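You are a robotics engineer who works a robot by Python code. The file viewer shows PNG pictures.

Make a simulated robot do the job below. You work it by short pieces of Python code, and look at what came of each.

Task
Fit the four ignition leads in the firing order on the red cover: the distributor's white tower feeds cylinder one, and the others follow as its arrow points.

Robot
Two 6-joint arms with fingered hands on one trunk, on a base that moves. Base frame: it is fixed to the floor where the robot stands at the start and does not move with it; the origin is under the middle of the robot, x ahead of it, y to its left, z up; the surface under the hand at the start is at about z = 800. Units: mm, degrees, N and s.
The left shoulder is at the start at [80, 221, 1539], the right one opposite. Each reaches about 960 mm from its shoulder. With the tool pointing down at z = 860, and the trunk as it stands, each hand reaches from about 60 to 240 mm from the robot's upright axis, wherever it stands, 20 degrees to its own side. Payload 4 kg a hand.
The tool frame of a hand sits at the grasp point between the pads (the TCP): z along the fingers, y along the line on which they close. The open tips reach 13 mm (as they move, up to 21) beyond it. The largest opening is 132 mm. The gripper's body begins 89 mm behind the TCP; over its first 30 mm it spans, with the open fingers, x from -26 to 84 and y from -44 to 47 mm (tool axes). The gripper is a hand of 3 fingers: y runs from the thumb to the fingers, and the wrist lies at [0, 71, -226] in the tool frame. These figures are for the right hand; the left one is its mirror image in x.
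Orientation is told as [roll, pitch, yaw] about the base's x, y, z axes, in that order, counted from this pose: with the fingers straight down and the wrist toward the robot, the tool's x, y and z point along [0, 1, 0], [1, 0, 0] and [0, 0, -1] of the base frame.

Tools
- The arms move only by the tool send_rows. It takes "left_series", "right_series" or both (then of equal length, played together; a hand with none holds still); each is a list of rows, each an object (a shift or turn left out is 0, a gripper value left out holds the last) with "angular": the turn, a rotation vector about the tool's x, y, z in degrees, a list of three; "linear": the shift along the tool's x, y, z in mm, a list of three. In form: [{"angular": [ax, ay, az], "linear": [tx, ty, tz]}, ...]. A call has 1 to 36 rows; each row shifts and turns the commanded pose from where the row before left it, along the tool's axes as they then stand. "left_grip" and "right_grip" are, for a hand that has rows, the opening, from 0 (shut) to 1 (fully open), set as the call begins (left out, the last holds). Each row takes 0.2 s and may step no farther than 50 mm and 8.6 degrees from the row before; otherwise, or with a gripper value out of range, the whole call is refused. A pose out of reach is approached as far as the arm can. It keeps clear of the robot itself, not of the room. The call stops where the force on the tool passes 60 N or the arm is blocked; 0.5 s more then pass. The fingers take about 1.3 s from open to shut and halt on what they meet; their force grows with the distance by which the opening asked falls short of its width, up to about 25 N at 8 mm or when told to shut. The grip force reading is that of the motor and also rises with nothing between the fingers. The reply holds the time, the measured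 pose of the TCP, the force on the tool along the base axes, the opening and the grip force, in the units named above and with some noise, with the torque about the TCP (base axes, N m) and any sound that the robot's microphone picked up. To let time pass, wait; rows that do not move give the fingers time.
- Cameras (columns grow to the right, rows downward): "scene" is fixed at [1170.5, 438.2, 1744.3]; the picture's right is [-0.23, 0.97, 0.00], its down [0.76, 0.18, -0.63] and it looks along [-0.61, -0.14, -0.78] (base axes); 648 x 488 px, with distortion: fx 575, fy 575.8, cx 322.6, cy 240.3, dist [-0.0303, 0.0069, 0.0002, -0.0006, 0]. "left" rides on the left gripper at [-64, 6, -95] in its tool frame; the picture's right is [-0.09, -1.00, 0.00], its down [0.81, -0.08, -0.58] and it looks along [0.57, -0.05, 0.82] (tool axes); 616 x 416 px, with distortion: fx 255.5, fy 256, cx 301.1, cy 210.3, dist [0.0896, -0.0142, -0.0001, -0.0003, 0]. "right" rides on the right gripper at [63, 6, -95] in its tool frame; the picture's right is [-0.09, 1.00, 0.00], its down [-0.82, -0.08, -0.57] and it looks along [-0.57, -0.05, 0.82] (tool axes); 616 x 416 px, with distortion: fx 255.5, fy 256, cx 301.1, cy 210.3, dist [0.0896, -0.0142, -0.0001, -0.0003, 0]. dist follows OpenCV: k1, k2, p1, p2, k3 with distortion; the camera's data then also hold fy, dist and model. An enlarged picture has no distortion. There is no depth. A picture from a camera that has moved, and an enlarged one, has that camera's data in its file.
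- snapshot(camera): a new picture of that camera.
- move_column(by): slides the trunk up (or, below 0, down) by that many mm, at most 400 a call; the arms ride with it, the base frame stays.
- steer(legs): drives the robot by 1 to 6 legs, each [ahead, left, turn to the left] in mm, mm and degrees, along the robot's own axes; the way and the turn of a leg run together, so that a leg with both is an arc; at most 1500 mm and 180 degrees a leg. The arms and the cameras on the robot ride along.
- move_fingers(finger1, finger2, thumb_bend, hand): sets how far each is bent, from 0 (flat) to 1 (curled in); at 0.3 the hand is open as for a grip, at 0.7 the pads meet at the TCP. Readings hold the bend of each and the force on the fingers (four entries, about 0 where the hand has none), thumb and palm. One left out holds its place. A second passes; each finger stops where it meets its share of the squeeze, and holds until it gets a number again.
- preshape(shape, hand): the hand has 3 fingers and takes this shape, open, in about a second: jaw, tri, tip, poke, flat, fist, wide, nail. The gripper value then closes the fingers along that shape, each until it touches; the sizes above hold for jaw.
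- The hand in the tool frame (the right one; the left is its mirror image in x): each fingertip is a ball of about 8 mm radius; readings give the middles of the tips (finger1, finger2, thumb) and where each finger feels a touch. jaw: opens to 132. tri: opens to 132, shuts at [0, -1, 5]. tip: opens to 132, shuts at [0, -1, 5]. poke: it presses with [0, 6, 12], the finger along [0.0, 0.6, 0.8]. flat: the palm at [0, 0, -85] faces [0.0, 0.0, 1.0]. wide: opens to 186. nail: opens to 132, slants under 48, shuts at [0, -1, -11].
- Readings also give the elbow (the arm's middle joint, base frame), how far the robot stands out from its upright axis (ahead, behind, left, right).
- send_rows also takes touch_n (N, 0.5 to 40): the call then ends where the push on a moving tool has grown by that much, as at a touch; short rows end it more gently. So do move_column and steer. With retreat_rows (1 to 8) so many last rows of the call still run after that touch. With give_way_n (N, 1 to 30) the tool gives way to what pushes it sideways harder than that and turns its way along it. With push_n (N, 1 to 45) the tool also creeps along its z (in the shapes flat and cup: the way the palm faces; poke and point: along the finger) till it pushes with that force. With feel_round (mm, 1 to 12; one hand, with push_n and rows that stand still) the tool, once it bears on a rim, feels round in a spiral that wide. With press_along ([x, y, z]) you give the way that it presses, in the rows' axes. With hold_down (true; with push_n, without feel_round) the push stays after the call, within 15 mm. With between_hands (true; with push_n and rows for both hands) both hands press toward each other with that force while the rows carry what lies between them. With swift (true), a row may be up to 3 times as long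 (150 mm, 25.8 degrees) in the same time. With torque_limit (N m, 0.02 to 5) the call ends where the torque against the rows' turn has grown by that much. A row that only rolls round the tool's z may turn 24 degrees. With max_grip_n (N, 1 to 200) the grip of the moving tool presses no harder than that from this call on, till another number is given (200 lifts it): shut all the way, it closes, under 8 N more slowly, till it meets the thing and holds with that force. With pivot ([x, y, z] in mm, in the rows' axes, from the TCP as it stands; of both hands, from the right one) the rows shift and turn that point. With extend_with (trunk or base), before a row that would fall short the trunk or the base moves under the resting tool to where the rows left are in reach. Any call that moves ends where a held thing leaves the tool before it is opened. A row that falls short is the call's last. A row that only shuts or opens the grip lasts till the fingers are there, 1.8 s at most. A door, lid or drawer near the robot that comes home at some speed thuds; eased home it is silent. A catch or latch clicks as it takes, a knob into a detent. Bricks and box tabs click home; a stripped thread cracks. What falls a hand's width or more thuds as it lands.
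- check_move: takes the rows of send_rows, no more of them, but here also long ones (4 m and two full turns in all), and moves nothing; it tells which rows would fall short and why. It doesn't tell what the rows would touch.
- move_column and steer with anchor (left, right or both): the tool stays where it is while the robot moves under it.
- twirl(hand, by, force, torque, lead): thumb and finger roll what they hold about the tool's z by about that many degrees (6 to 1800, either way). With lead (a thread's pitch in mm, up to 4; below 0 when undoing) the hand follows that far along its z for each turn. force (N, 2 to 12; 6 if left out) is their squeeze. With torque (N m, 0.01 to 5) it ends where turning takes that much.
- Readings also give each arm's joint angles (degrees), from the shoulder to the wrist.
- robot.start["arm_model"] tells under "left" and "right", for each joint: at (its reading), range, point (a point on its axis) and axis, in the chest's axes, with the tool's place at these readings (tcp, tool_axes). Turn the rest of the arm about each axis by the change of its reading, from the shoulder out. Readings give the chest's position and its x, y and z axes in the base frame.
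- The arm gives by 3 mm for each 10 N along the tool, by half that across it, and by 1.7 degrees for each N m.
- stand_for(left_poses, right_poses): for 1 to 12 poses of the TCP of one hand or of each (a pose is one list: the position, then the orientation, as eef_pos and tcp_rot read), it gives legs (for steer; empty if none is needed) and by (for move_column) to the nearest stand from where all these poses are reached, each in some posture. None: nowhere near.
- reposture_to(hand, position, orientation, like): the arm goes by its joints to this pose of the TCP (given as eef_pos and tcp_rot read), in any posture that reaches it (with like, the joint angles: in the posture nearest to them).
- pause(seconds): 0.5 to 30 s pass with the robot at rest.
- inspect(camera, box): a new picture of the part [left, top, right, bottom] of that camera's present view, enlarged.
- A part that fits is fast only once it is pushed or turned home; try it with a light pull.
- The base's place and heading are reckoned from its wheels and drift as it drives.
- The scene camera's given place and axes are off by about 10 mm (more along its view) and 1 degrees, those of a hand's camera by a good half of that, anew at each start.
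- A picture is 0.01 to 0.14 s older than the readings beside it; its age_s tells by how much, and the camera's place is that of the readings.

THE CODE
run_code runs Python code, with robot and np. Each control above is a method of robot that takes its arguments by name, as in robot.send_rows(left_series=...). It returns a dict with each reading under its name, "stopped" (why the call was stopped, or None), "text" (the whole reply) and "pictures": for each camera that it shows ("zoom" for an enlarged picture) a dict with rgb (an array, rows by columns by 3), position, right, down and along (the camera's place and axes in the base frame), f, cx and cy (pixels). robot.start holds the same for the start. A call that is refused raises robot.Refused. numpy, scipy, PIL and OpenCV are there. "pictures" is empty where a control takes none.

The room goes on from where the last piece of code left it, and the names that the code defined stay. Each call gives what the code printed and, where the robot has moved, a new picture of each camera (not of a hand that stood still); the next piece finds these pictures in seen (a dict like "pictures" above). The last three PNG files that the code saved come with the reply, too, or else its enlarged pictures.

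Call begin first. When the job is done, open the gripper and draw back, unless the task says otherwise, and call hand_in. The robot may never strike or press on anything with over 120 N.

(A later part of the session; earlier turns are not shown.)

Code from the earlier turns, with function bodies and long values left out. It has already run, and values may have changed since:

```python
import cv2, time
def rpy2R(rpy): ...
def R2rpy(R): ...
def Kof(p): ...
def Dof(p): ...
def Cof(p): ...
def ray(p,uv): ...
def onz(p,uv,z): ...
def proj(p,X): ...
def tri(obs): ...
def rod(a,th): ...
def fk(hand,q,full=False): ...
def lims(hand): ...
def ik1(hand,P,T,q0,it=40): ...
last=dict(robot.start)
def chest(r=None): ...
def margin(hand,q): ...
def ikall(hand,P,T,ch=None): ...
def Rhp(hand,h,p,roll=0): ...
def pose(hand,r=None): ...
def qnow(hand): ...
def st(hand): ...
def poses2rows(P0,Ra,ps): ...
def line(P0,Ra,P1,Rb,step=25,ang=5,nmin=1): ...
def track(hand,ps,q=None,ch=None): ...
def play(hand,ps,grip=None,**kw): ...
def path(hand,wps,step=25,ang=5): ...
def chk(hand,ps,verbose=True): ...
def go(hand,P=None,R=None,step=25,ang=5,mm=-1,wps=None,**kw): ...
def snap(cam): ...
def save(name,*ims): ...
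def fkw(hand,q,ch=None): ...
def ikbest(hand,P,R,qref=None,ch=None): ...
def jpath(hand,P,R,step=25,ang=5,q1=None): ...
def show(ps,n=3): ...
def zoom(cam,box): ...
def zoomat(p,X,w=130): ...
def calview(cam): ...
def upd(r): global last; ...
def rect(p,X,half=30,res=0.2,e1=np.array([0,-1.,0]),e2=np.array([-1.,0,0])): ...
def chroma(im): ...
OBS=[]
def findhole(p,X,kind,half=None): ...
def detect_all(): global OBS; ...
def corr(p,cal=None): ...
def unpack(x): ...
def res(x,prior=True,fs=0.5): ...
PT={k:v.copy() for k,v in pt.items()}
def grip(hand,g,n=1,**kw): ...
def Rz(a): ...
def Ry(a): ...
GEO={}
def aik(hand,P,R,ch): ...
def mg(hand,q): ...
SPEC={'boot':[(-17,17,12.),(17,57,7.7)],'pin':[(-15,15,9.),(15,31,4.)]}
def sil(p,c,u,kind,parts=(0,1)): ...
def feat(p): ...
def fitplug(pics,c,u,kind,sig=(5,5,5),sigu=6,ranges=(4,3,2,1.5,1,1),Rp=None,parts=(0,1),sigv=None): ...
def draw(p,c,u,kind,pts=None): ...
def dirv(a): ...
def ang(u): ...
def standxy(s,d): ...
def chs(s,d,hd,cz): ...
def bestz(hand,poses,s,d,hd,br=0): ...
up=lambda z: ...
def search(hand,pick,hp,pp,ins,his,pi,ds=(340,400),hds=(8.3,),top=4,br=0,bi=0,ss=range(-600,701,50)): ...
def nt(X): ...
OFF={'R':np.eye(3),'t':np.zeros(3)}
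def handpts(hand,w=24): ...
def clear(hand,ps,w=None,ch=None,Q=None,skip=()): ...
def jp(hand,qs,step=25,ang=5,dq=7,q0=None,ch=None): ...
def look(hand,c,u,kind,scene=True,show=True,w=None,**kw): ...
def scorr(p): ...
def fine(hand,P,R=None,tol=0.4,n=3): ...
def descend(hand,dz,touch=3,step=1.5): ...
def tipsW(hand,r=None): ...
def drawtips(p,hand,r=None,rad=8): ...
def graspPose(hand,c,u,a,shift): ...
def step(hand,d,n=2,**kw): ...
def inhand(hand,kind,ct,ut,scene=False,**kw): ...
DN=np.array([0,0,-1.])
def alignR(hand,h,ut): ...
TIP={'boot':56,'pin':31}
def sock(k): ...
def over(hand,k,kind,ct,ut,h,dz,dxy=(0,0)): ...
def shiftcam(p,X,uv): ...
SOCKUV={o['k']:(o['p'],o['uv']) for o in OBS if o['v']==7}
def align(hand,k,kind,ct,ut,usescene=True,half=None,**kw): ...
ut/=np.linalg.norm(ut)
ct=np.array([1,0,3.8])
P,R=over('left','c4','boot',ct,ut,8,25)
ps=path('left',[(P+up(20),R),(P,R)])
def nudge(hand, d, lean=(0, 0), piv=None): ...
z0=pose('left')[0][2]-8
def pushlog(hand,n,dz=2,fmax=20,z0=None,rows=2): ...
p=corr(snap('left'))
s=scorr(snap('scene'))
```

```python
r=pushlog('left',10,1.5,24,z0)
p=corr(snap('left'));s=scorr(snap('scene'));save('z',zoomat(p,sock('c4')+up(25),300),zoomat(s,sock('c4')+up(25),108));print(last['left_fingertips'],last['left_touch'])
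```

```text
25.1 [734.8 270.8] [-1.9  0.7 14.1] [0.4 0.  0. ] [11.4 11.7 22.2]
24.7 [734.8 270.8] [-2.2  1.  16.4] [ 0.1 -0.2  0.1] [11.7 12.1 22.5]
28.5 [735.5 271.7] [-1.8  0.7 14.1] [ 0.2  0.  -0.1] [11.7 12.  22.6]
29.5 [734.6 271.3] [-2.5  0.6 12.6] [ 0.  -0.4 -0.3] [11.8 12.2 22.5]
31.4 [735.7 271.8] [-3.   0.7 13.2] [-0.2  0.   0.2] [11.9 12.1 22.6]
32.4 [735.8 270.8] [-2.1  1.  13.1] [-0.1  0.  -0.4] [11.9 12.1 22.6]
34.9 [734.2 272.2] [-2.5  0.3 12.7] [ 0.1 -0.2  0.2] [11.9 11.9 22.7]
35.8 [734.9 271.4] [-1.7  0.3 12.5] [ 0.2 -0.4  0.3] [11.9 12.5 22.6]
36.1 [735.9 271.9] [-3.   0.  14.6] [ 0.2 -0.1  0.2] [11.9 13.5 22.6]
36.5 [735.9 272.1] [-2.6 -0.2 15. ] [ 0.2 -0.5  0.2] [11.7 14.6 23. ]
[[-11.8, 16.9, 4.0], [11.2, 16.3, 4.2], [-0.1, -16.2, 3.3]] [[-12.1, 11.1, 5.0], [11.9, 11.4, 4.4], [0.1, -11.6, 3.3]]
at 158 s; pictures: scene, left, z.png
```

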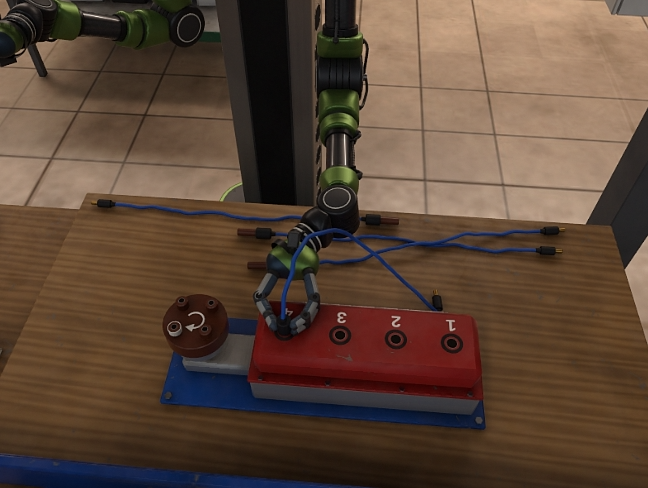

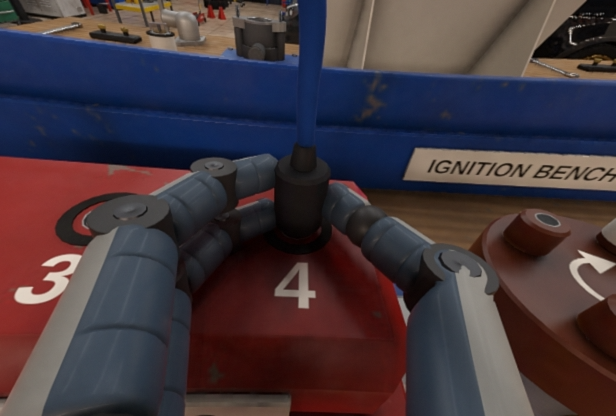

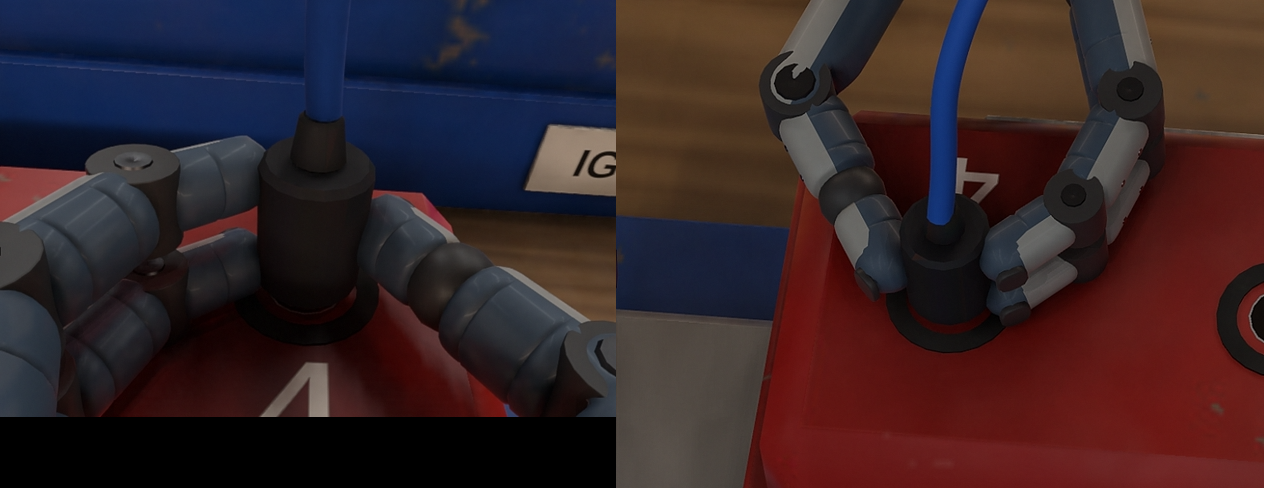

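```python
def gap(hand,k,kind,scene=True):
    X=sock(k);p=corr(snap(hand));mid=X+up(18);d=(mid-p['position'])@p['along'];z=corr(zoomat(p,mid,np.clip(255*100/d,104,420)))
    s=scorr(snap('scene'));zs=scorr(zoomat(s,mid,108));ps_,uv=SOCKUV[k];_,es=shiftcam(scorr(ps_),X,uv);zs['position']=zs['position']+es
    hl=SPEC[kind][0][1]
    c,u=fitplug([zs],X+up(hl+2),DN,kind,sig=(0.1,0.1,5),sigu=0.2,parts=(0,),ranges=(3,2,1.5,1,1));print('gap by scene %.1f'%(c[2]-X[2]-hl))
    save('gap',z,draw(zs,c,u,kind)[100:400,170:480].repeat(2,0).repeat(2,1));return c[2]-X[2]-hl
step('left',[0,0,3],2);st('left');gap('left','c4','boot')
grip('left',0.24,1);step('left',[0,0,6.5],2);grip('left',0,1);grip('left',0,2);st('left');print(last['left_fingertips'],last['left_touch'],last['left_finger forces'])
z1=pose('left')[0][2]
r=pushlog('left',10,1.5,24,z1)
gap('left','c4','boot')
```

```text
left P [735.9 272.1 953.4] rpy [-82.6  -1.2  97.8] F [-3.1, -1.6, 10.4] w 19.5 ff 25.1 q [ 12.1   8.5  79.8  82.7 -44.5   7.8] t 158.2
gap by scene 2.8
left P [735.7 270.8 954.3] rpy [-82.2  -1.1  97.9] F [-0.2, 0.5, 0.1] w 20.5 ff 17.3 q [ 11.9   8.2  80.8  81.3 -44.4   9.7] t 163.7
[[-11.8, 17.6, 5.0], [12.4, 15.7, 5.7], [0.1, -17.4, 3.0]] [[-12.3, 11.3, 4.0], [11.4, 11.5, 5.3], [-0.2, -11.9, 2.5]] [8.3, 9.2, 0.0, 0.0, 16.8, 0.0]
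0.2 [735.7 270.9] [ 0.3 -0.2  2. ] [ 0.  -0.3  0.6] [10.3 11.  21.4]
0.4 [735.6 271. ] [ 0.2 -1.2  5.7] [ 0.2 -0.3  0.7] [10.8 12.  22.5]
0.5 [735.7 271. ] [ 0.1 -1.7  7.9] [-0.3 -0.5  0.8] [10.9 12.3 22.7]
0.6 [735.7 271. ] [-0.7 -0.9  9.6] [ 0.  -0.6  0.1] [10.9 12.8 23. ]
1.4 [736.  272.3] [-0.7 -0.9 13.2] [-0.1 -0.1  0.6] [11.3 13.8 23.3]
1.6 [736.1 272.3] [-0.4 -1.1 15.3] [ 0.3 -0.6  0.5] [11.6 15.  23.6]
1.9 [736.1 272.2] [-0.9 -1.2 17.6] [ 0.7 -0.3  0.5] [11.7 17.3 23.8]
2.1 [735.9 272.2] [-1.2 -1.7 19.3] [ 0.9 -0.4  0.2] [11.4 19.5 23.8]
2.2 [735.8 272.2] [-1.6 -1.2 21. ] [1.3 0.  0.4] [11.5 21.1 23.8]
2.3 [735.8 272.1] [-1.5 -1.4 23.9] [ 2.3 -0.5  0.4] [11.4 24.  23.9]
gap by scene 2.8
at 171 s; pictures: scene, gap.png
```

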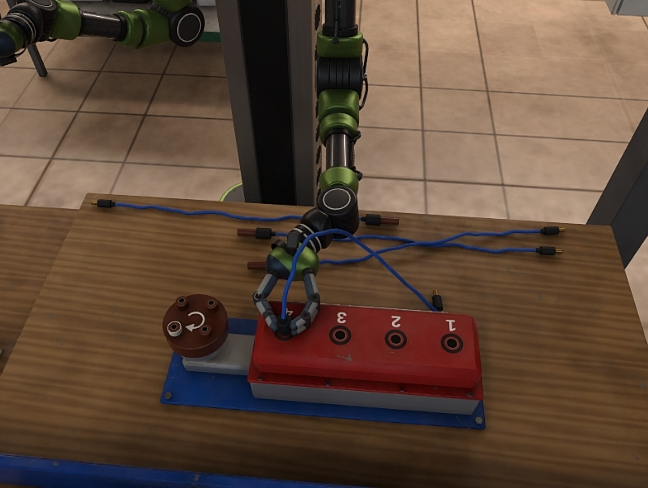

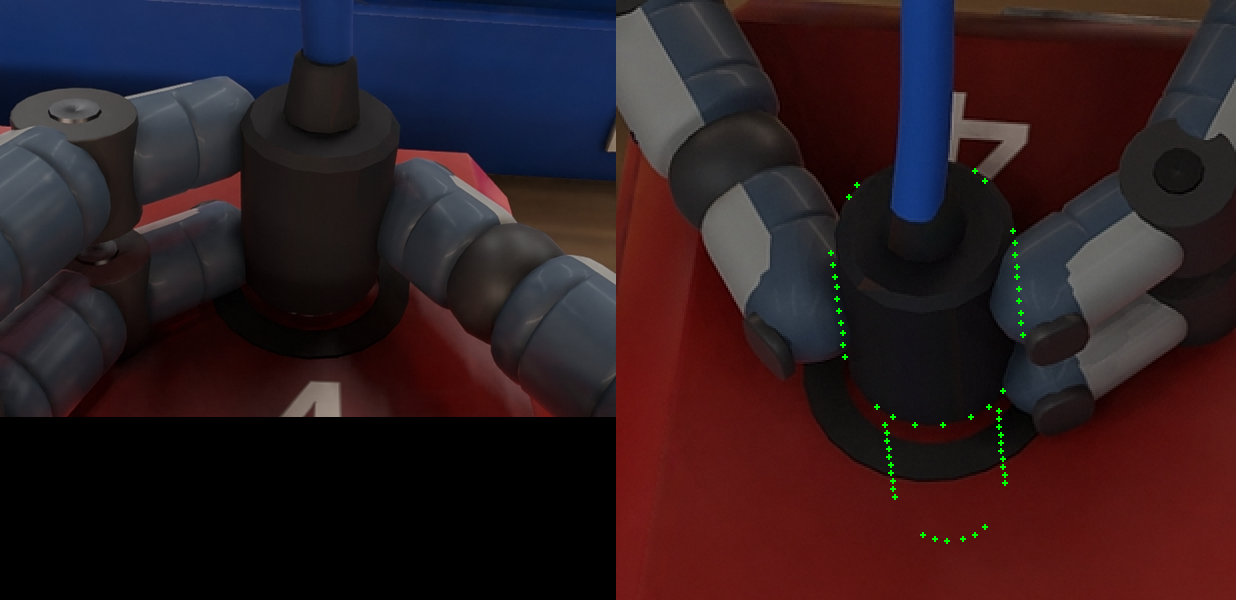

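```python
def force(hand,r): return np.array(r.get(hand+'_mean force',r[hand+'_force']))
def unload(hand,n=6):
    for i in range(n):
        r=step(hand,[0,0,0],2) if i==0 else r
        F=force(hand,r)
        if np.linalg.norm(F)<1.3:break
        r=step(hand,np.clip(F*np.array([0.3,0.3,0.55]),-8,8),3)
    print('unloaded',force(hand,r),last[hand+'_eef_pos'])
unload('left');zb=pose('left')[0][2]
grip('left',0.24,1);step('left',[0,0,7],2);grip('left',0,1);grip('left',0,3);st('left');print(last['left_fingertips'],last['left_touch'],last['left_finger forces'])
z1=pose('left')[0][2]
r=pushlog('left',14,2,24,z1)
gap('left','c4','boot')
```

```text
unloaded [-1.1 -0.7 -0.2] [736.0, 272.8, 953.6]
left P [735.8 272.2 960.3] rpy [-82.2  -1.2  97.8] F [3.2, -0.3, 0.8] w 19.4 ff 24.8 q [ 12.    8.2  81.9  80.5 -44.6  10.9] t 182.0
[[-12.2, 16.0, 5.9], [12.3, 16.0, 4.0], [-0.1, -16.9, 3.1]] [[-9.8, 10.7, 3.0], [11.2, 10.5, 5.1], [0.3, -10.9, 3.5]] [10.9, 11.6, 0.1, 0.0, 23.9, 0.0]
0.2 [735.9 272.2] [ 0.9 -0.   3.7] [0.2 0.1 0.5] [11.4 11.9 24.2]
0.4 [735.8 272. ] [ 1.3 -0.2  7.3] [ 0.7 -0.1  0.4] [12.1 12.2 24.2]
0.5 [735.8 271.9] [1.4 0.2 9.3] [ 0.5 -0.3  0.1] [12.3 12.2 24.1]
1.1 [735.5 272. ] [ 1.1  0.5 12.4] [ 0.2 -0.1  0.3] [12.9 12.4 24.4]
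  >> heard: snap
1.5 [736.1 272.5] [ 0.8  0.1 13.5] [0.6 0.  0.1] [13.2 12.3 24.4]
4.2 [736.5 271.6] [ 0.7  1.1 14.9] [0.4 0.  0.2] [13.2 12.4 24.3]
4.3 [736.6 271.6] [ 1.1  1.1 17.4] [ 0.  -0.6  0. ] [13.4 12.4 24.3]
4.5 [736.7 271.6] [ 0.6  1.  20.4] [ 0.2 -0.7 -0.2] [13.3 12.6 24.5]
3.5 [736.2 271.6] [ 1.  -0.6 23.8] [ 0.  -0.5 -0.2] [13.2 12.3 25.4]
3.7 [736.4 271.5] [ 0.5  0.4 26.3] [ 0.4 -0.5 -0.2] [13.1 13.4 25.7]
gap by scene 0.4
at 189 s; pictures: scene, left, gap.png
```

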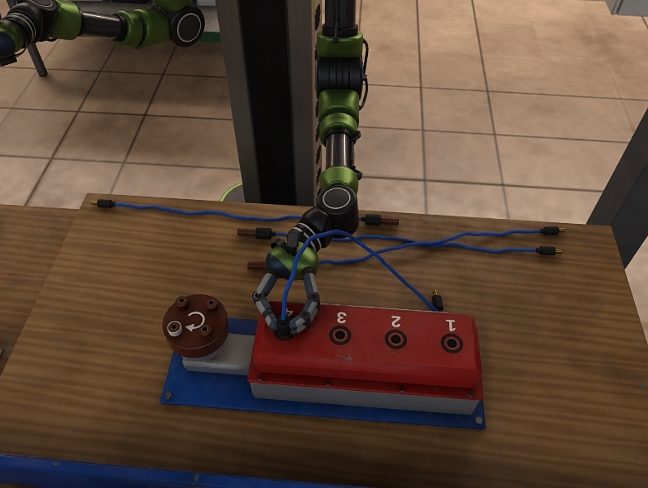

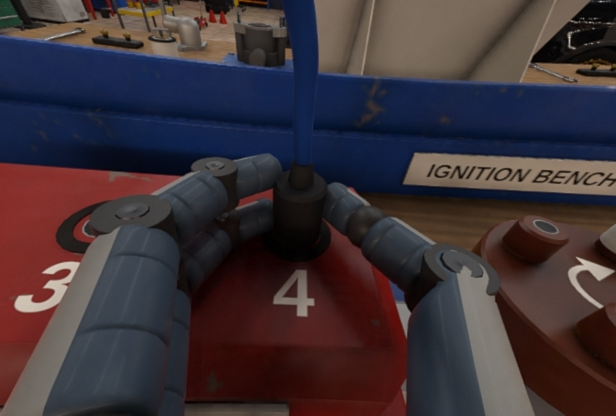

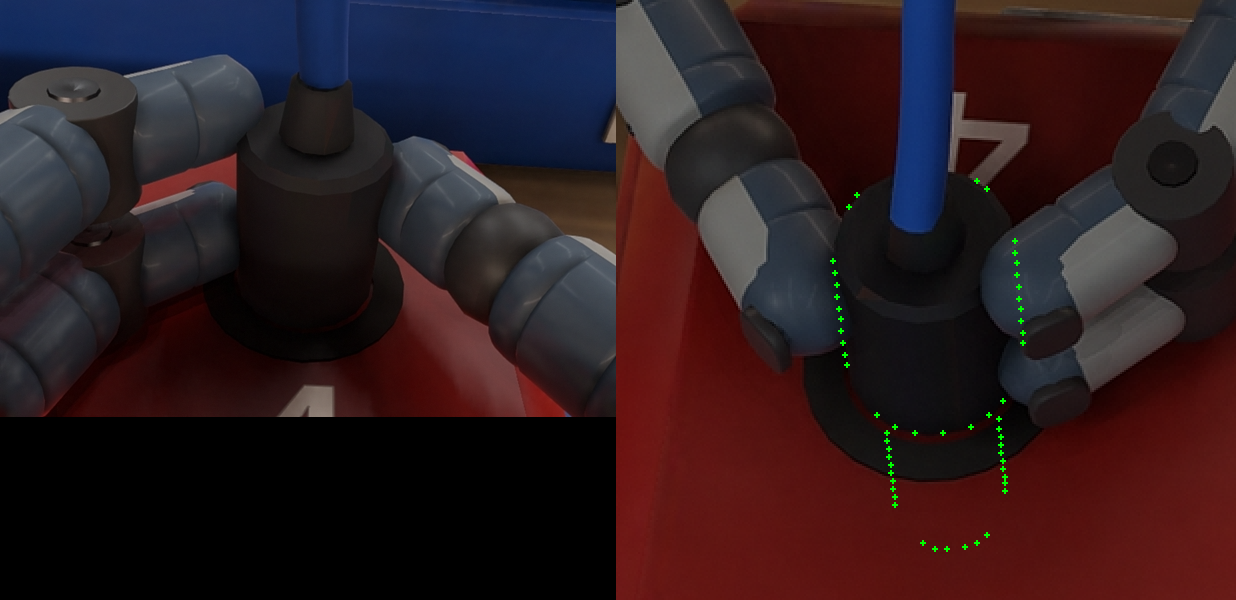

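```python
def pulltest(hand,f=6):
    unload(hand);z=pose(hand)[0][2]
    for i in range(5):
        r=step(hand,[0,0,2],2)
        if force(hand,r)[2]<-f:break
    print('pull',force(hand,r),'rose %.1f'%(pose(hand)[0][2]-z));unload(hand)
def leave(hand,g=0.3,back=70,rise=25):
    grip(hand,g,1);P,R=pose(hand);b=-R[:,2].copy();b[2]=0;b/=np.linalg.norm(b)
    return go(hand,wps=[(P+b*22+up(8),R),(P+b*back+up(rise),R)],step=8)
pulltest('left');leave('left');gap('left','c4','boot');st('left')
```

```text
unloaded [1.  0.2 0.6] [736.0, 271.5, 957.6]
pull [-1.5 -0.3 -7.9] rose 3.9
unloaded [-0.3  0.4 -0.5] [737.6, 273.2, 961.1]
gap by scene 3.4
left P [668.3 262.2 985.1] rpy [-82.1  -1.1  97.7] F [0.2, 0.3, -0.1] w 40.1 ff 0.0 q [ 12.7  -2.7  98.6  75.1 -46.6  18.7] t 200.3
at 200 s; pictures: scene, left, gap.png
```

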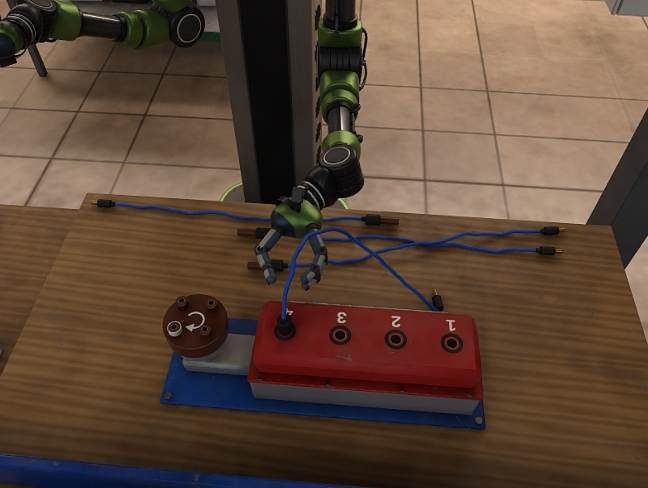

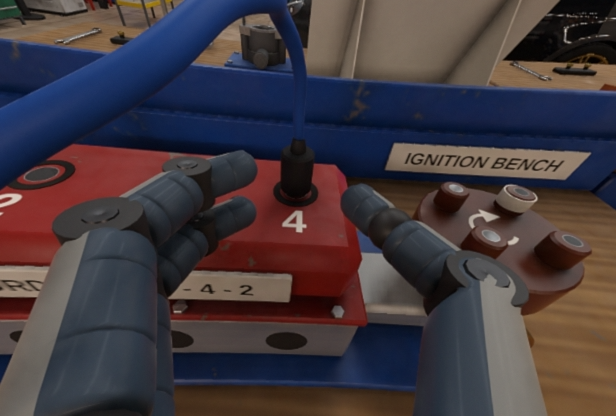

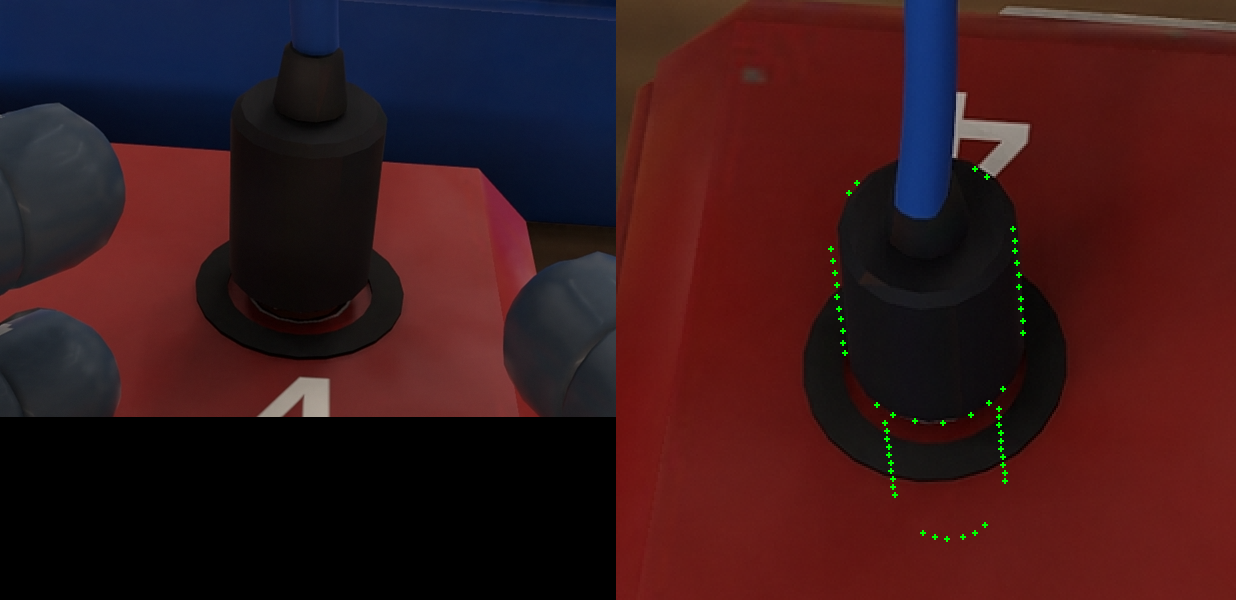

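```python
P,R=pose('left');RC4=R.copy();T=np.array([736.3,272.2,961.5])
go('left',wps=[(T-dirv(8)*22+up(8),R),(T,R)],step=8);st('left')
grip('left',0,1);grip('left',0,3);print(last['left_touch'],last['left_finger forces'],last['left_force'])
z1=pose('left')[0][2]
r=pushlog('left',14,2.5,22,z1)
unload('left');leave('left');gap('left','c4','boot');st('left')
```

```text
left P [735.  271.6 962.3] rpy [-82.2  -1.1  97.9] F [-0.7, 0.2, 0.0] w 40.1 ff 0.0 q [ 12.    7.9  82.5  80.3 -44.7  11.3] t 202.7
[[-9.5, 11.8, 4.6], [10.9, 11.5, 3.8], [0.4, -11.0, 3.1]] [12.4, 10.2, 0.0, 0.1, 22.6, 0.1] [2.4, -0.2, 1.7]
0.3 [735.4 271.8] [ 1.3 -0.3  5. ] [ 0.5 -0.4  0.6] [13.2 10.3 23.6]
0.5 [736.2 272.4] [ 0.8 -0.9  9.6] [ 0.2 -0.3  0.3] [14.1 10.2 24. ]
2.3 [735.2 272.6] [ 0.4 -0.8 12.7] [ 0.4 -0.6  0.3] [14.5 10.6 24.4]
4.4 [736.4 271.1] [-0.3 -1.  13. ] [ 0.5 -0.3  0.2] [14.4 10.7 24.7]
4.4 [734.2 271.4] [ 1.3 -0.7 15.2] [ 0.5 -0.6 -0.2] [14.2 10.7 23.8]
4.7 [734.4 271.4] [ 0.1 -1.  19.7] [ 0.2 -0.3 -0.1] [15.3 10.6 25.1]
7.2 [735.6 271.6] [ 1.4 -0.8 23.3] [ 0.1 -0.5  0.3] [15.4 10.7 24.9]
unloaded [ 0.3 -0.9  0.1] [735.3, 271.2, 959.0]
gap by scene 0.1
left P [667.9 260.  986.4] rpy [-82.3  -1.   97.9] F [-0.7, -0.1, 0.4] w 39.6 ff 0.1 q [ 12.6  -2.8  98.7  75.  -46.5  18.9] t 218.4
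at 218 s; pictures: scene, gap.png
```

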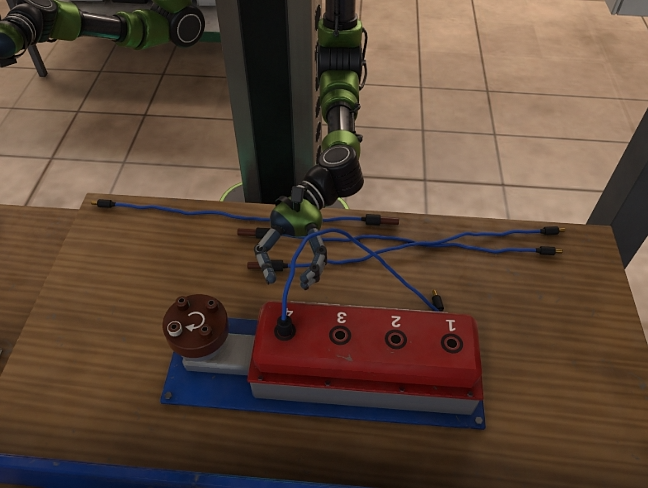

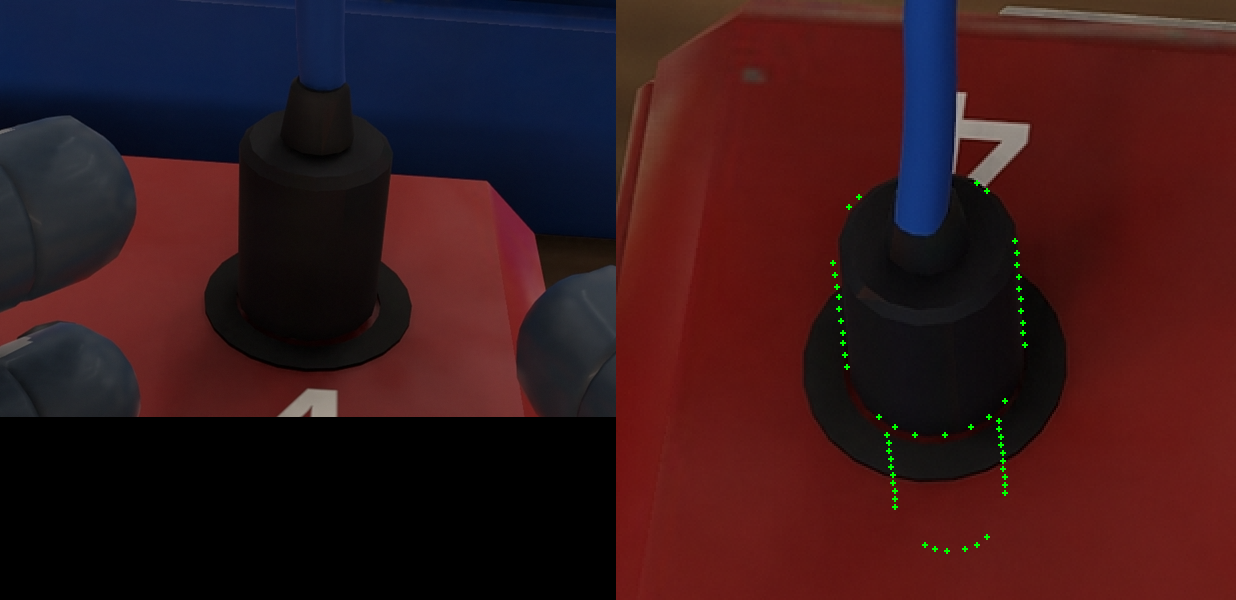

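```python
P,R=pose('left')
ps=path('left',[([600,200,990],R),([520,190,1010],Rhp('left',15,20))],step=15);chk('left',ps);print(clear('left',ps));play('left',ps);st('left')
s=scorr(snap('scene'));ZS=scorr(zoomat(s,[565,520,812],108));ZW=scorr(zoom('scene',[230,190,480,380]));save('z',ZS,ZW)
```

```text
margin min 19 end 19 maxdq 7 qend [ -4. -24. 128.  38. -37.  65.]
{'table': (162, 0, 15), 'cover': (36, 0, 4), 'dist': (66, 2, 8), 'wall': (258, 0, 0), 'stand': (438, 6, 10)}
left P [ 520.   192.3 1009.6] rpy [-69.9  -0.1 105. ] F [0.3, 0.6, 0.3] w 39.6 ff 0.1 q [ -4.  -25.1 129.1  38.5 -36.8  64.5] t 221.6
at 222 s; pictures: scene, left, z.png
```

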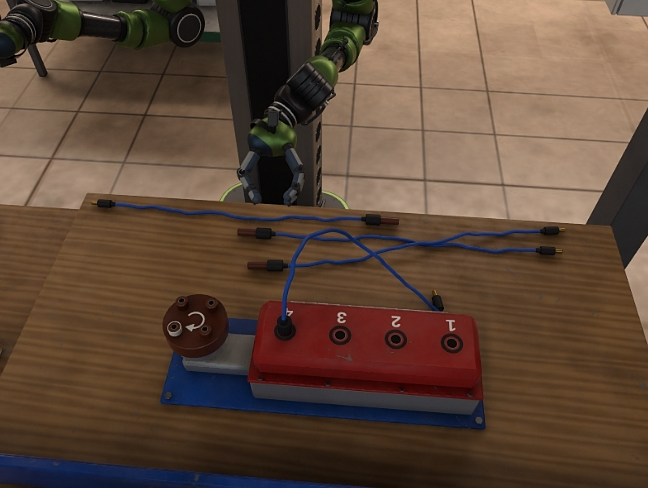

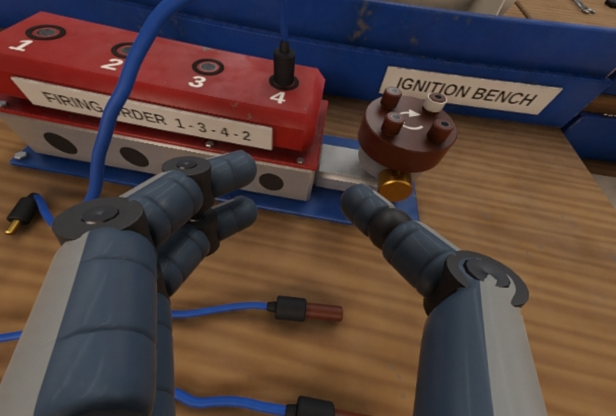

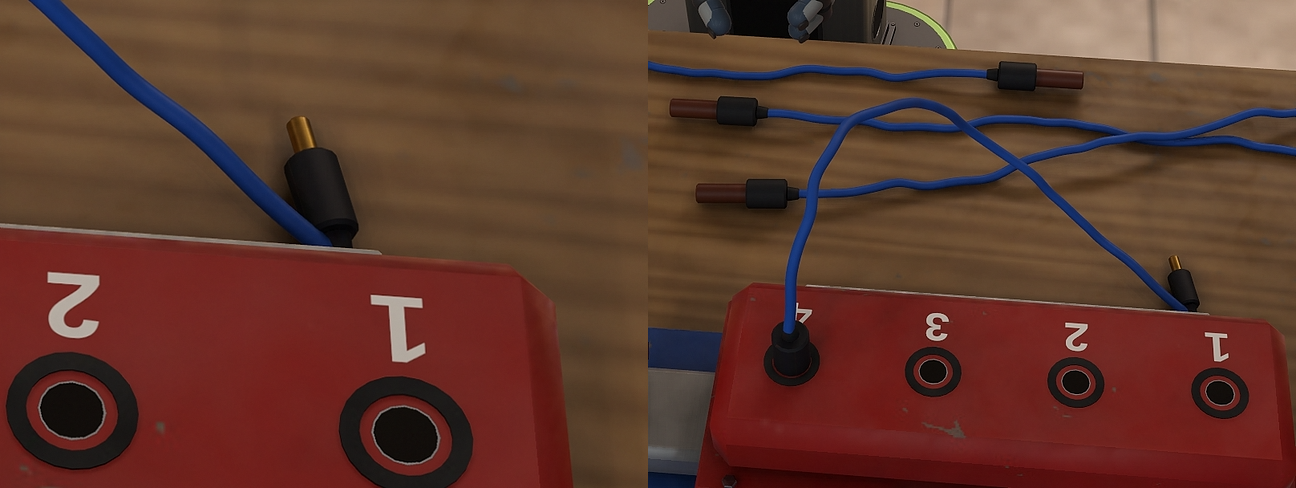

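```python
LA=corr(snap('left'))
upd(robot.move_column(by=130));st('left')
ps=path('left',[([470,380,1180],Rhp('left',20,35)),([470,560,1100],Rhp('left',15,50)),([470,570,960],Rhp('left',10,55))]);chk('left',ps);print(clear('left',ps))
```

```text
left P [ 519.4  191.5 1138.6] rpy [-69.9   0.  105. ] F [0.2, -0.1, 0.2] w 39.6 ff 0.0 q [ -4.1 -25.2 129.1  38.3 -36.8  64.7] t 223.8
margin min 7 end 14 maxdq 6 qend [  57.   14.   78.   51. -101.   36.]
{'table': (147, 21, 4), 'cover': (154, 21, 0), 'dist': (250, 0, 8), 'wall': (392, 21, 0), 'stand': (485, 0, 10)}
at 224 s; pictures: scene, right, left
```

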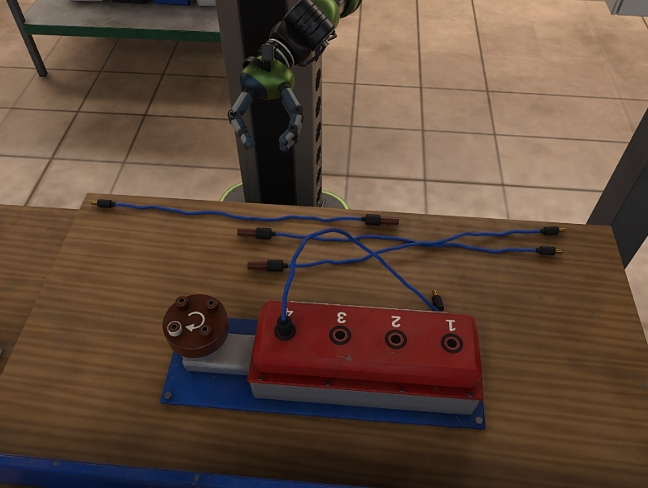

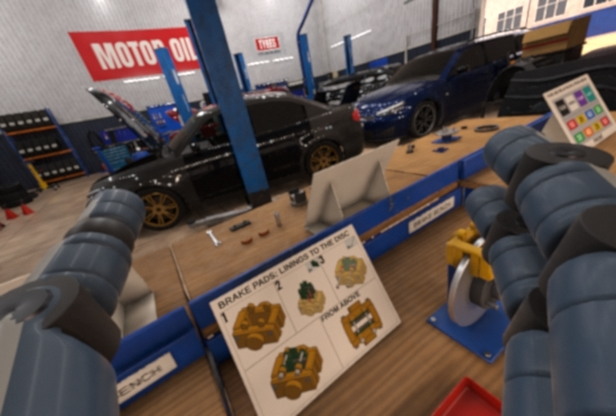

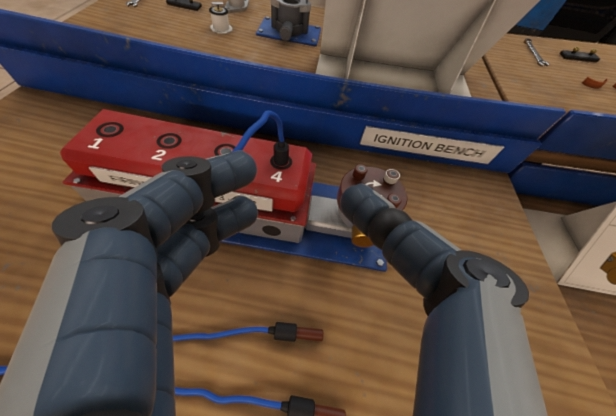

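```python
ps=path('left',[([470,380,1130],Rhp('left',20,30)),([490,540,1060],Rhp('left',18,40)),([510,570,960],Rhp('left',10,45))]);chk('left',ps);print(clear('left',ps))
play('left',ps,grip=1.0);upd(robot.pause(seconds=0.5));st('left')
c,u,pics=look('left',[542,522,809],dirv(-175),'pin',sig=(8,8,4),sigu=12,ranges=(8,6,4,3,2,1,1));print(c,ang(u))
LB=corr(snap('left'))
```

```text
margin min 16 end 22 maxdq 7 qend [ 56.  15.  72.  57. -93.  27.]
{'table': (145, 20, 4), 'cover': (115, 20, 8), 'dist': (245, 0, 8), 'wall': (353, 20, 0), 'stand': (484, 0, 10)}
  >> left hand out of reach, approached as far as the arm can: row 4 (row 4: the arm would meet the robot's body; short by 19.0 mm and 1.0 degrees)
left P [ 500.1  269.8 1134.2] rpy [-66.1   0.3 106.9] F [0.8, -0.5, 0.6] w 131.8 ff 0.1 q [ 15.6 -26.2 131.4  52.4 -52.5  52.7] t 225.5
[545.  515.7 808.3] (np.float64(-177.67945403651868), np.float64(-7.22220433501748))
at 226 s; pictures: scene, left, look.png
```

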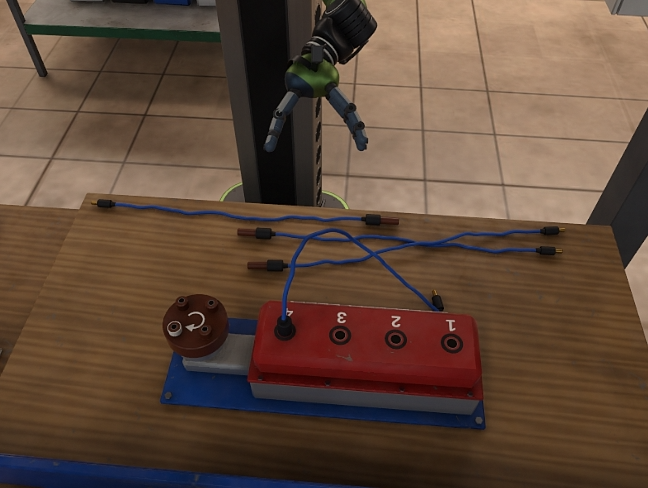

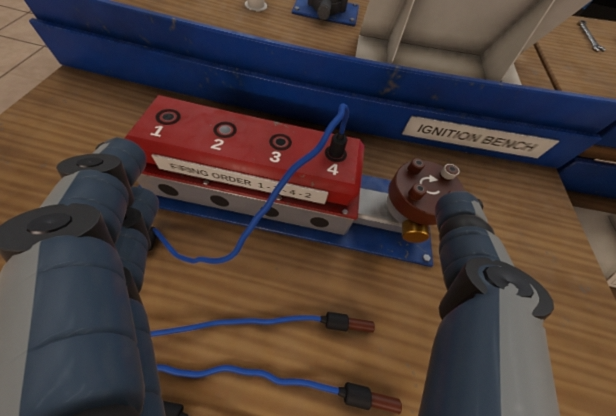

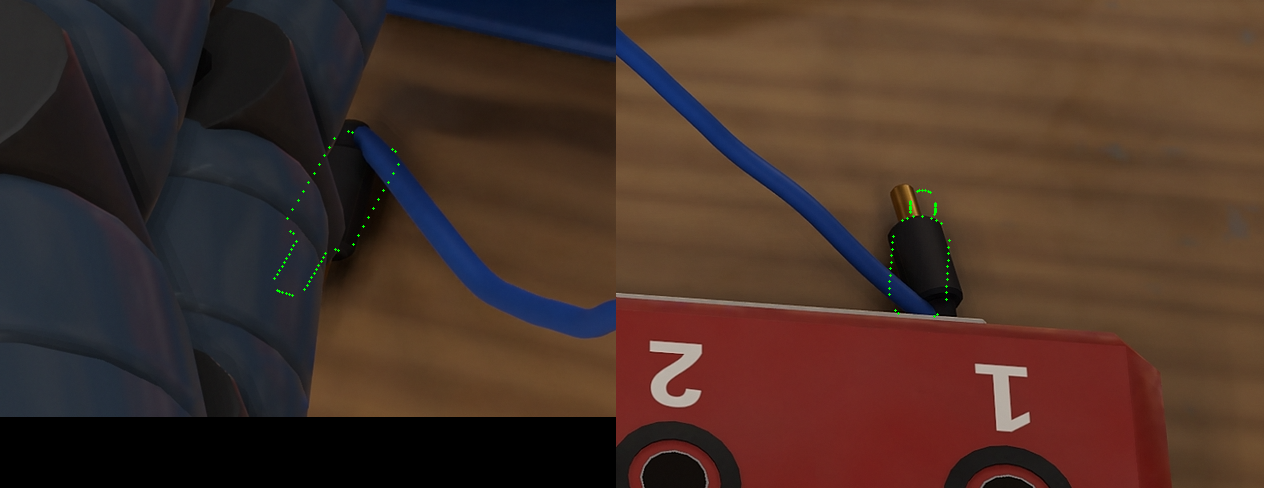

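```python
def play(hand,ps,grip=None,**kw):
    P0,Ra=pose(hand);rows=poses2rows(P0,Ra,ps)
    for i in range(0,len(rows),36):
        c=robot.check_move(**{hand+'_series':rows[i:i+36]})['text']
        if 'fall short' in c: raise Exception(c.split('\n')[0])
        a={hand+'_series':rows[i:i+36]}
        if grip is not None:a[hand+'_grip']=grip
        r=upd(robot.send_rows(**a,**kw))
        if 'out of reach' in r['text']: raise Exception('fell short')
        if r['stopped']:break
    return r
ps=path('left',[([560,300,1140],Rhp('left',18,35)),([560,420,1130],Rhp('left',18,38)),([520,540,1060],Rhp('left',18,40)),([510,570,960],Rhp('left',10,45))]);chk('left',ps);print(clear('left',ps))
play('left',ps);upd(robot.pause(seconds=0.5));st('left')
c,u,pics=look('left',[542,518,809],dirv(-160),'pin',sig=(8,8,4),sigu=12,ranges=(8,6,4,3,2,1,1));print(c,ang(u))
LB=corr(snap('left'))
```

```text
margin min 17 end 22 maxdq 7 qend [ 56.  15.  72.  57. -93.  27.]
{'table': (145, 18, 4), 'cover': (113, 18, 8), 'dist': (222, 2, 8), 'wall': (352, 11, 8), 'stand': (514, 0, 8)}
left P [508.3 568.8 959.1] rpy [-44.9   0.  100.3] F [0.2, 0.0, 0.0] w 131.8 ff 0.0 q [ 56.5  13.6  74.5  56.8 -94.2  27.9] t 230.5
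[541.7 518.  803.9] (np.float64(-159.23231626666345), np.float64(-0.5443424324510665))
at 230 s; pictures: scene, left, look.png
```

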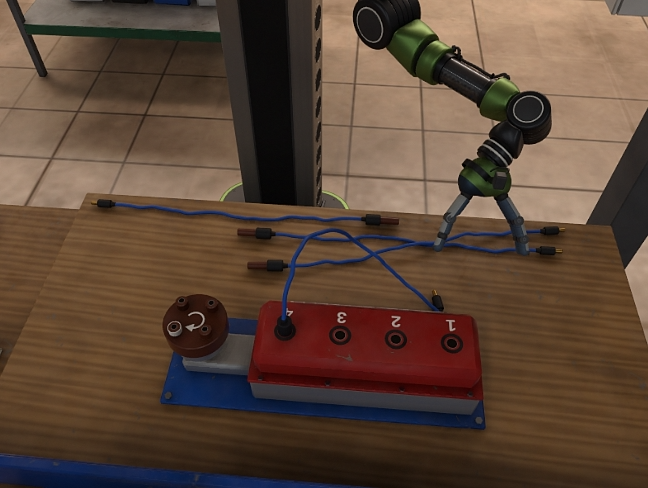

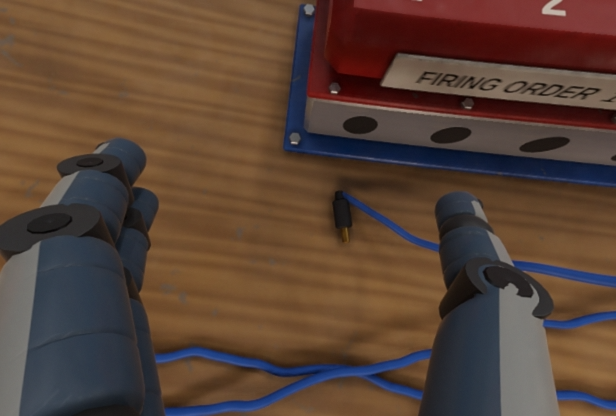

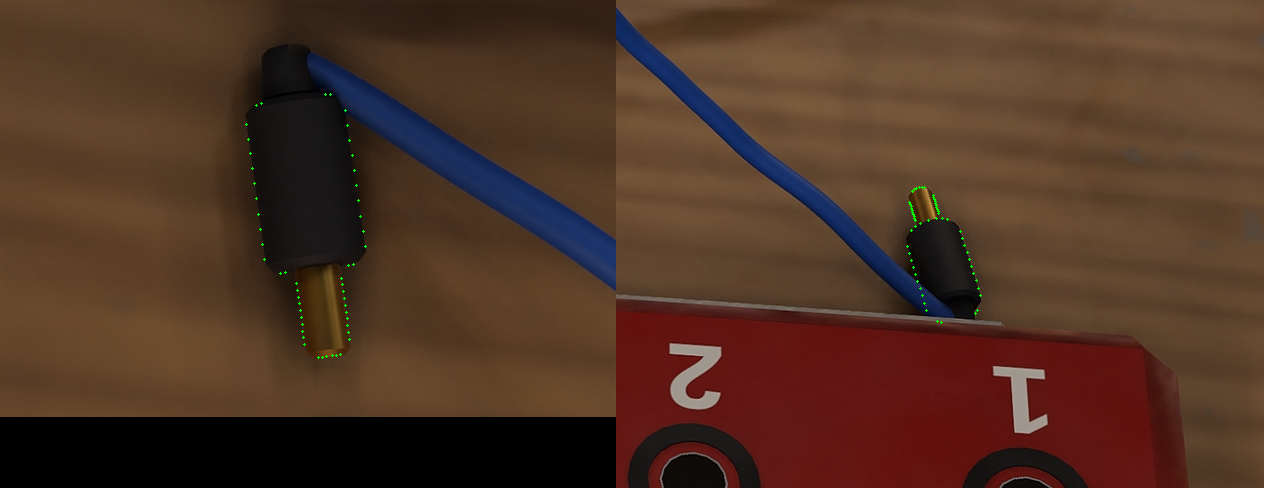

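```python
CZ=np.arange(1250,1590,20)
def mg(hand,q):
    L=GEO[hand]['L'];m=np.minimum(q-L[:,0],L[:,1]-q);m[2]=min(q[2]-20,147-q[2]);return min(m.min(),abs(q[4])-5,q[1]+24)
ops=[('Cboot',[526,186,816],102,96,1,90),('Bboot',[450,138,816],100,96,1,90),('c2',PT['c2']+up(20),8,6,0,70),('c1',PT['c1']+up(20),8,6,0,70),('pin',[440,630,814],-40,92,0,90),('T4',PT['t4']+up(18),-18,3,0,50),('T1',PT['t1']+up(18),34,3,0,50),('T1p',PT['t1']+up(18),34,3,1,50),('Dpin',[542,518,814],21,92,0,90),('T3',PT['t3']+up(18),-25,3,0,50)]
for hd in(0,-10):
  for s in(-150,0,100,200,300):
    o=[]
    for n,P,h,p,br,dz in ops:
        R=Rhp('left',h,p);P=np.array(P,float);a=bestz('left',[(P+up(dz),R),(P,R)],s,370,hd,br);o.append('%s %d@%s'%(n,a[0],a[1]))
    print(hd,s,' | '.join(o))
```

```text
0 -150 Cboot -3@1570 | Bboot -4@1570 | c2 34@1350 | c1 27@1270 | pin -99@None | T4 32@1390 | T1 16@1250 | T1p 10@1510 | Dpin -2@1310 | T3 22@1450
0 0 Cboot -7@1570 | Bboot -1@1570 | c2 40@1250 | c1 39@1370 | pin -18@1410 | T4 42@1250 | T1 19@1250 | T1p 17@1250 | Dpin 9@1450 | T3 37@1250
0 100 Cboot 4@1570 | Bboot 9@1570 | c2 35@1250 | c1 39@1250 | pin -12@1490 | T4 44@1250 | T1 17@1250 | T1p 23@1250 | Dpin 17@1490 | T3 39@1250
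0 200 Cboot 12@1570 | Bboot 16@1570 | c2 33@1250 | c1 34@1250 | pin -8@1530 | T4 40@1250 | T1 -1@1270 | T1p 25@1250 | Dpin 24@1510 | T3 43@1250
0 300 Cboot 15@1510 | Bboot 18@1530 | c2 32@1250 | c1 33@1250 | pin 0@1570 | T4 30@1250 | T1 -99@None | T1p -99@None | Dpin 31@1510 | T3 38@1250
-10 -150 Cboot 0@1570 | Bboot 0@1570 | c2 30@1370 | c1 23@1290 | pin -99@None | T4 29@1430 | T1 18@1250 | T1p 12@1550 | Dpin -3@1330 | T3 19@1490
-10 0 Cboot -9@1570 | Bboot -2@1570 | c2 37@1250 | c1 35@1410 | pin -16@1430 | T4 37@1250 | T1 21@1250 | T1p 17@1270 | Dpin 8@1470 | T3 33@1470
-10 100 Cboot 3@1570 | Bboot 10@1570 | c2 31@1510 | c1 36@1250 | pin -10@1510 | T4 38@1250 | T1 24@1250 | T1p 25@1250 | Dpin 16@1530 | T3 34@1470
-10 200 Cboot 11@1570 | Bboot 16@1570 | c2 29@1530 | c1 30@1510 | pin -6@1570 | T4 42@1250 | T1 5@1250 | T1p 29@1250 | Dpin 23@1530 | T3 37@1250
-10 300 Cboot 16@1550 | Bboot 19@1550 | c2 29@1250 | c1 29@1530 | pin -3@1570 | T4 32@1250 | T1 -99@None | T1p -99@None | Dpin 30@1530 | T3 39@1250
at 230 s; pictures: none, as the robot has not moved
```

```python
ps=path('left',[([480,600,1080],Rhp('left',30,35)),([330,700,1120],Rhp('left',110,25))]);chk('left',ps);print(clear('left',ps))
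play('left',ps);st('left')
s=scorr(snap('scene'))
for z in(0,400,800,1200): print(z,onz(s,(590,222),z),onz(s,(647,105),z))
```

```text
margin min 23 end 34 maxdq 9 qend [ 46.  -1. 108. -31. -42. 138.]
{'table': (165, 0, 4), 'cover': (119, 0, 8), 'dist': (369, 0, 8), 'wall': (361, 1, 8), 'stand': (748, 22, 16)}
left P [ 330.8  701.1 1122.6] rpy [ -65.2    0.1 -160.1] F [0.3, 0.4, 0.4] w 131.8 ff 0.1 q [ 46.   -1.9 109.5 -30.9 -41.7 137.7] t 235.6
0 [-525.3 1143.9    0. ] [-1369.7  1463.5     0. ]
400 [-135.9  983.2  400. ] [-787.4 1229.8  400. ]
800 [253.6 822.5 800. ] [-205.1  996.1  800. ]
1200 [ 643.   661.8 1200. ] [ 377.1  762.4 1200. ]
at 236 s; pictures: scene, left
```

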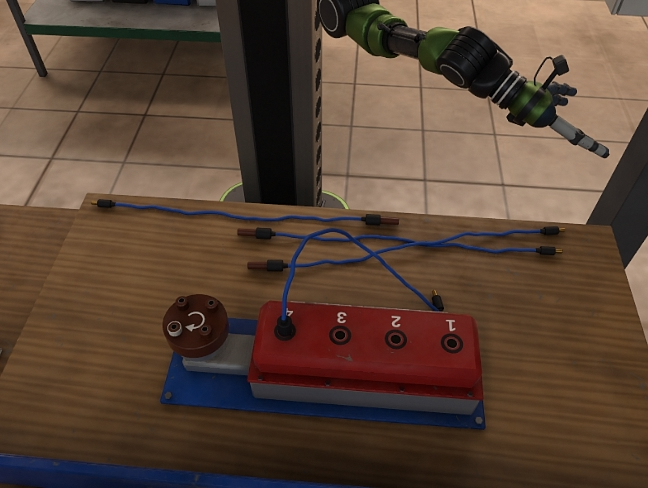

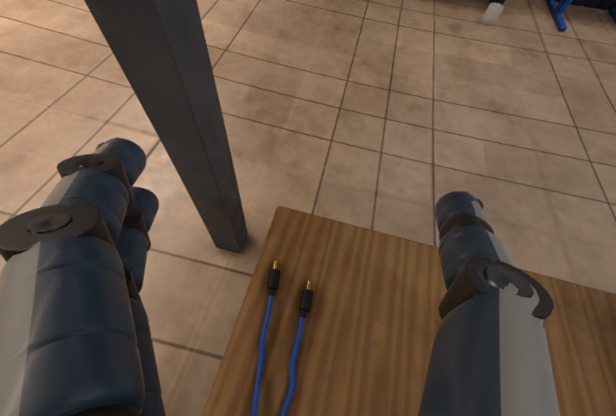

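```python
p=corr(snap('left'));print('post',onz(p,(218,246),0),onz(p,(240,252),0),onz(p,(247,237),0))
ps=path('left',[([480,600,1130],Rhp('left',40,35)),([560,400,1180],Rhp('left',18,38))]);chk('left',ps);print(clear('left',ps));play('left',ps)
upd(robot.steer(legs=[[-43,330,0]]));print(last['robot x, y, heading'],last['chest position']);st('left')
def reloc(hand,ks,apply=True,half=None):
    p=corr(snap(hand));A=[];B=[];vs=[]
    for k in ks:
        X=sock(k);d=(X-p['position'])@p['along'];z=zoomat(p,X,np.clip(255*110/d,104,300))
        if z is None:continue
        Xh,sc,vis=findhole(corr(z),X,k[0],half or (40 if k[0]=='c' else 25));print(k,Xh-X,'%.2f'%sc);vs.append(cv2.resize(vis,(200,200)))
        if sc>0.78:A.append(Xh);B.append(PT[k])
    save('reloc',*vs);A=np.array(A);B=np.array(B)
    if apply and len(A):
        Rn=OFF['R']
        if len(A)>1 and np.ptp(A[:,1])>150:
            a=A-A.mean(0);b=B-B.mean(0);th=np.arctan2((a[:,0]*b[:,1]-a[:,1]*b[:,0]).sum(),(a[:,:2]*b[:,:2]).sum());Rn=Rz(np.degrees(th));print('rot %.2f'%np.degrees(th))
        OFF['R']=Rn;t=B.mean(0)-Rn@A.mean(0);t[2]=0;OFF['t']=t;print('shift at sockets',B.mean(0)-A.mean(0))
```

```text
post [-113.8  979.4   -0. ] [ -2.1 994.5  -0. ] [  -9.6 1079.2    0. ]
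margin min 24 end 24 maxdq 8 qend [ 33.   1. 123.  51. -86.  70.]
{'table': (308, 0, 4), 'cover': (212, 14, 8), 'dist': (298, 23, 8), 'wall': (379, 19, 8), 'stand': (620, 23, 10)}
[-43.6, 330.4, -0.1] [-40.4, 330.4, 1526.7]
left P [ 517.2  729.8 1178.8] rpy [-51.8  -0.2 107.9] F [0.3, 0.4, 0.2] w 131.8 ff 0.0 q [ 33.8   1.  124.4  51.5 -86.7  70.3] t 244.1
at 244 s; pictures: scene, right, left
```

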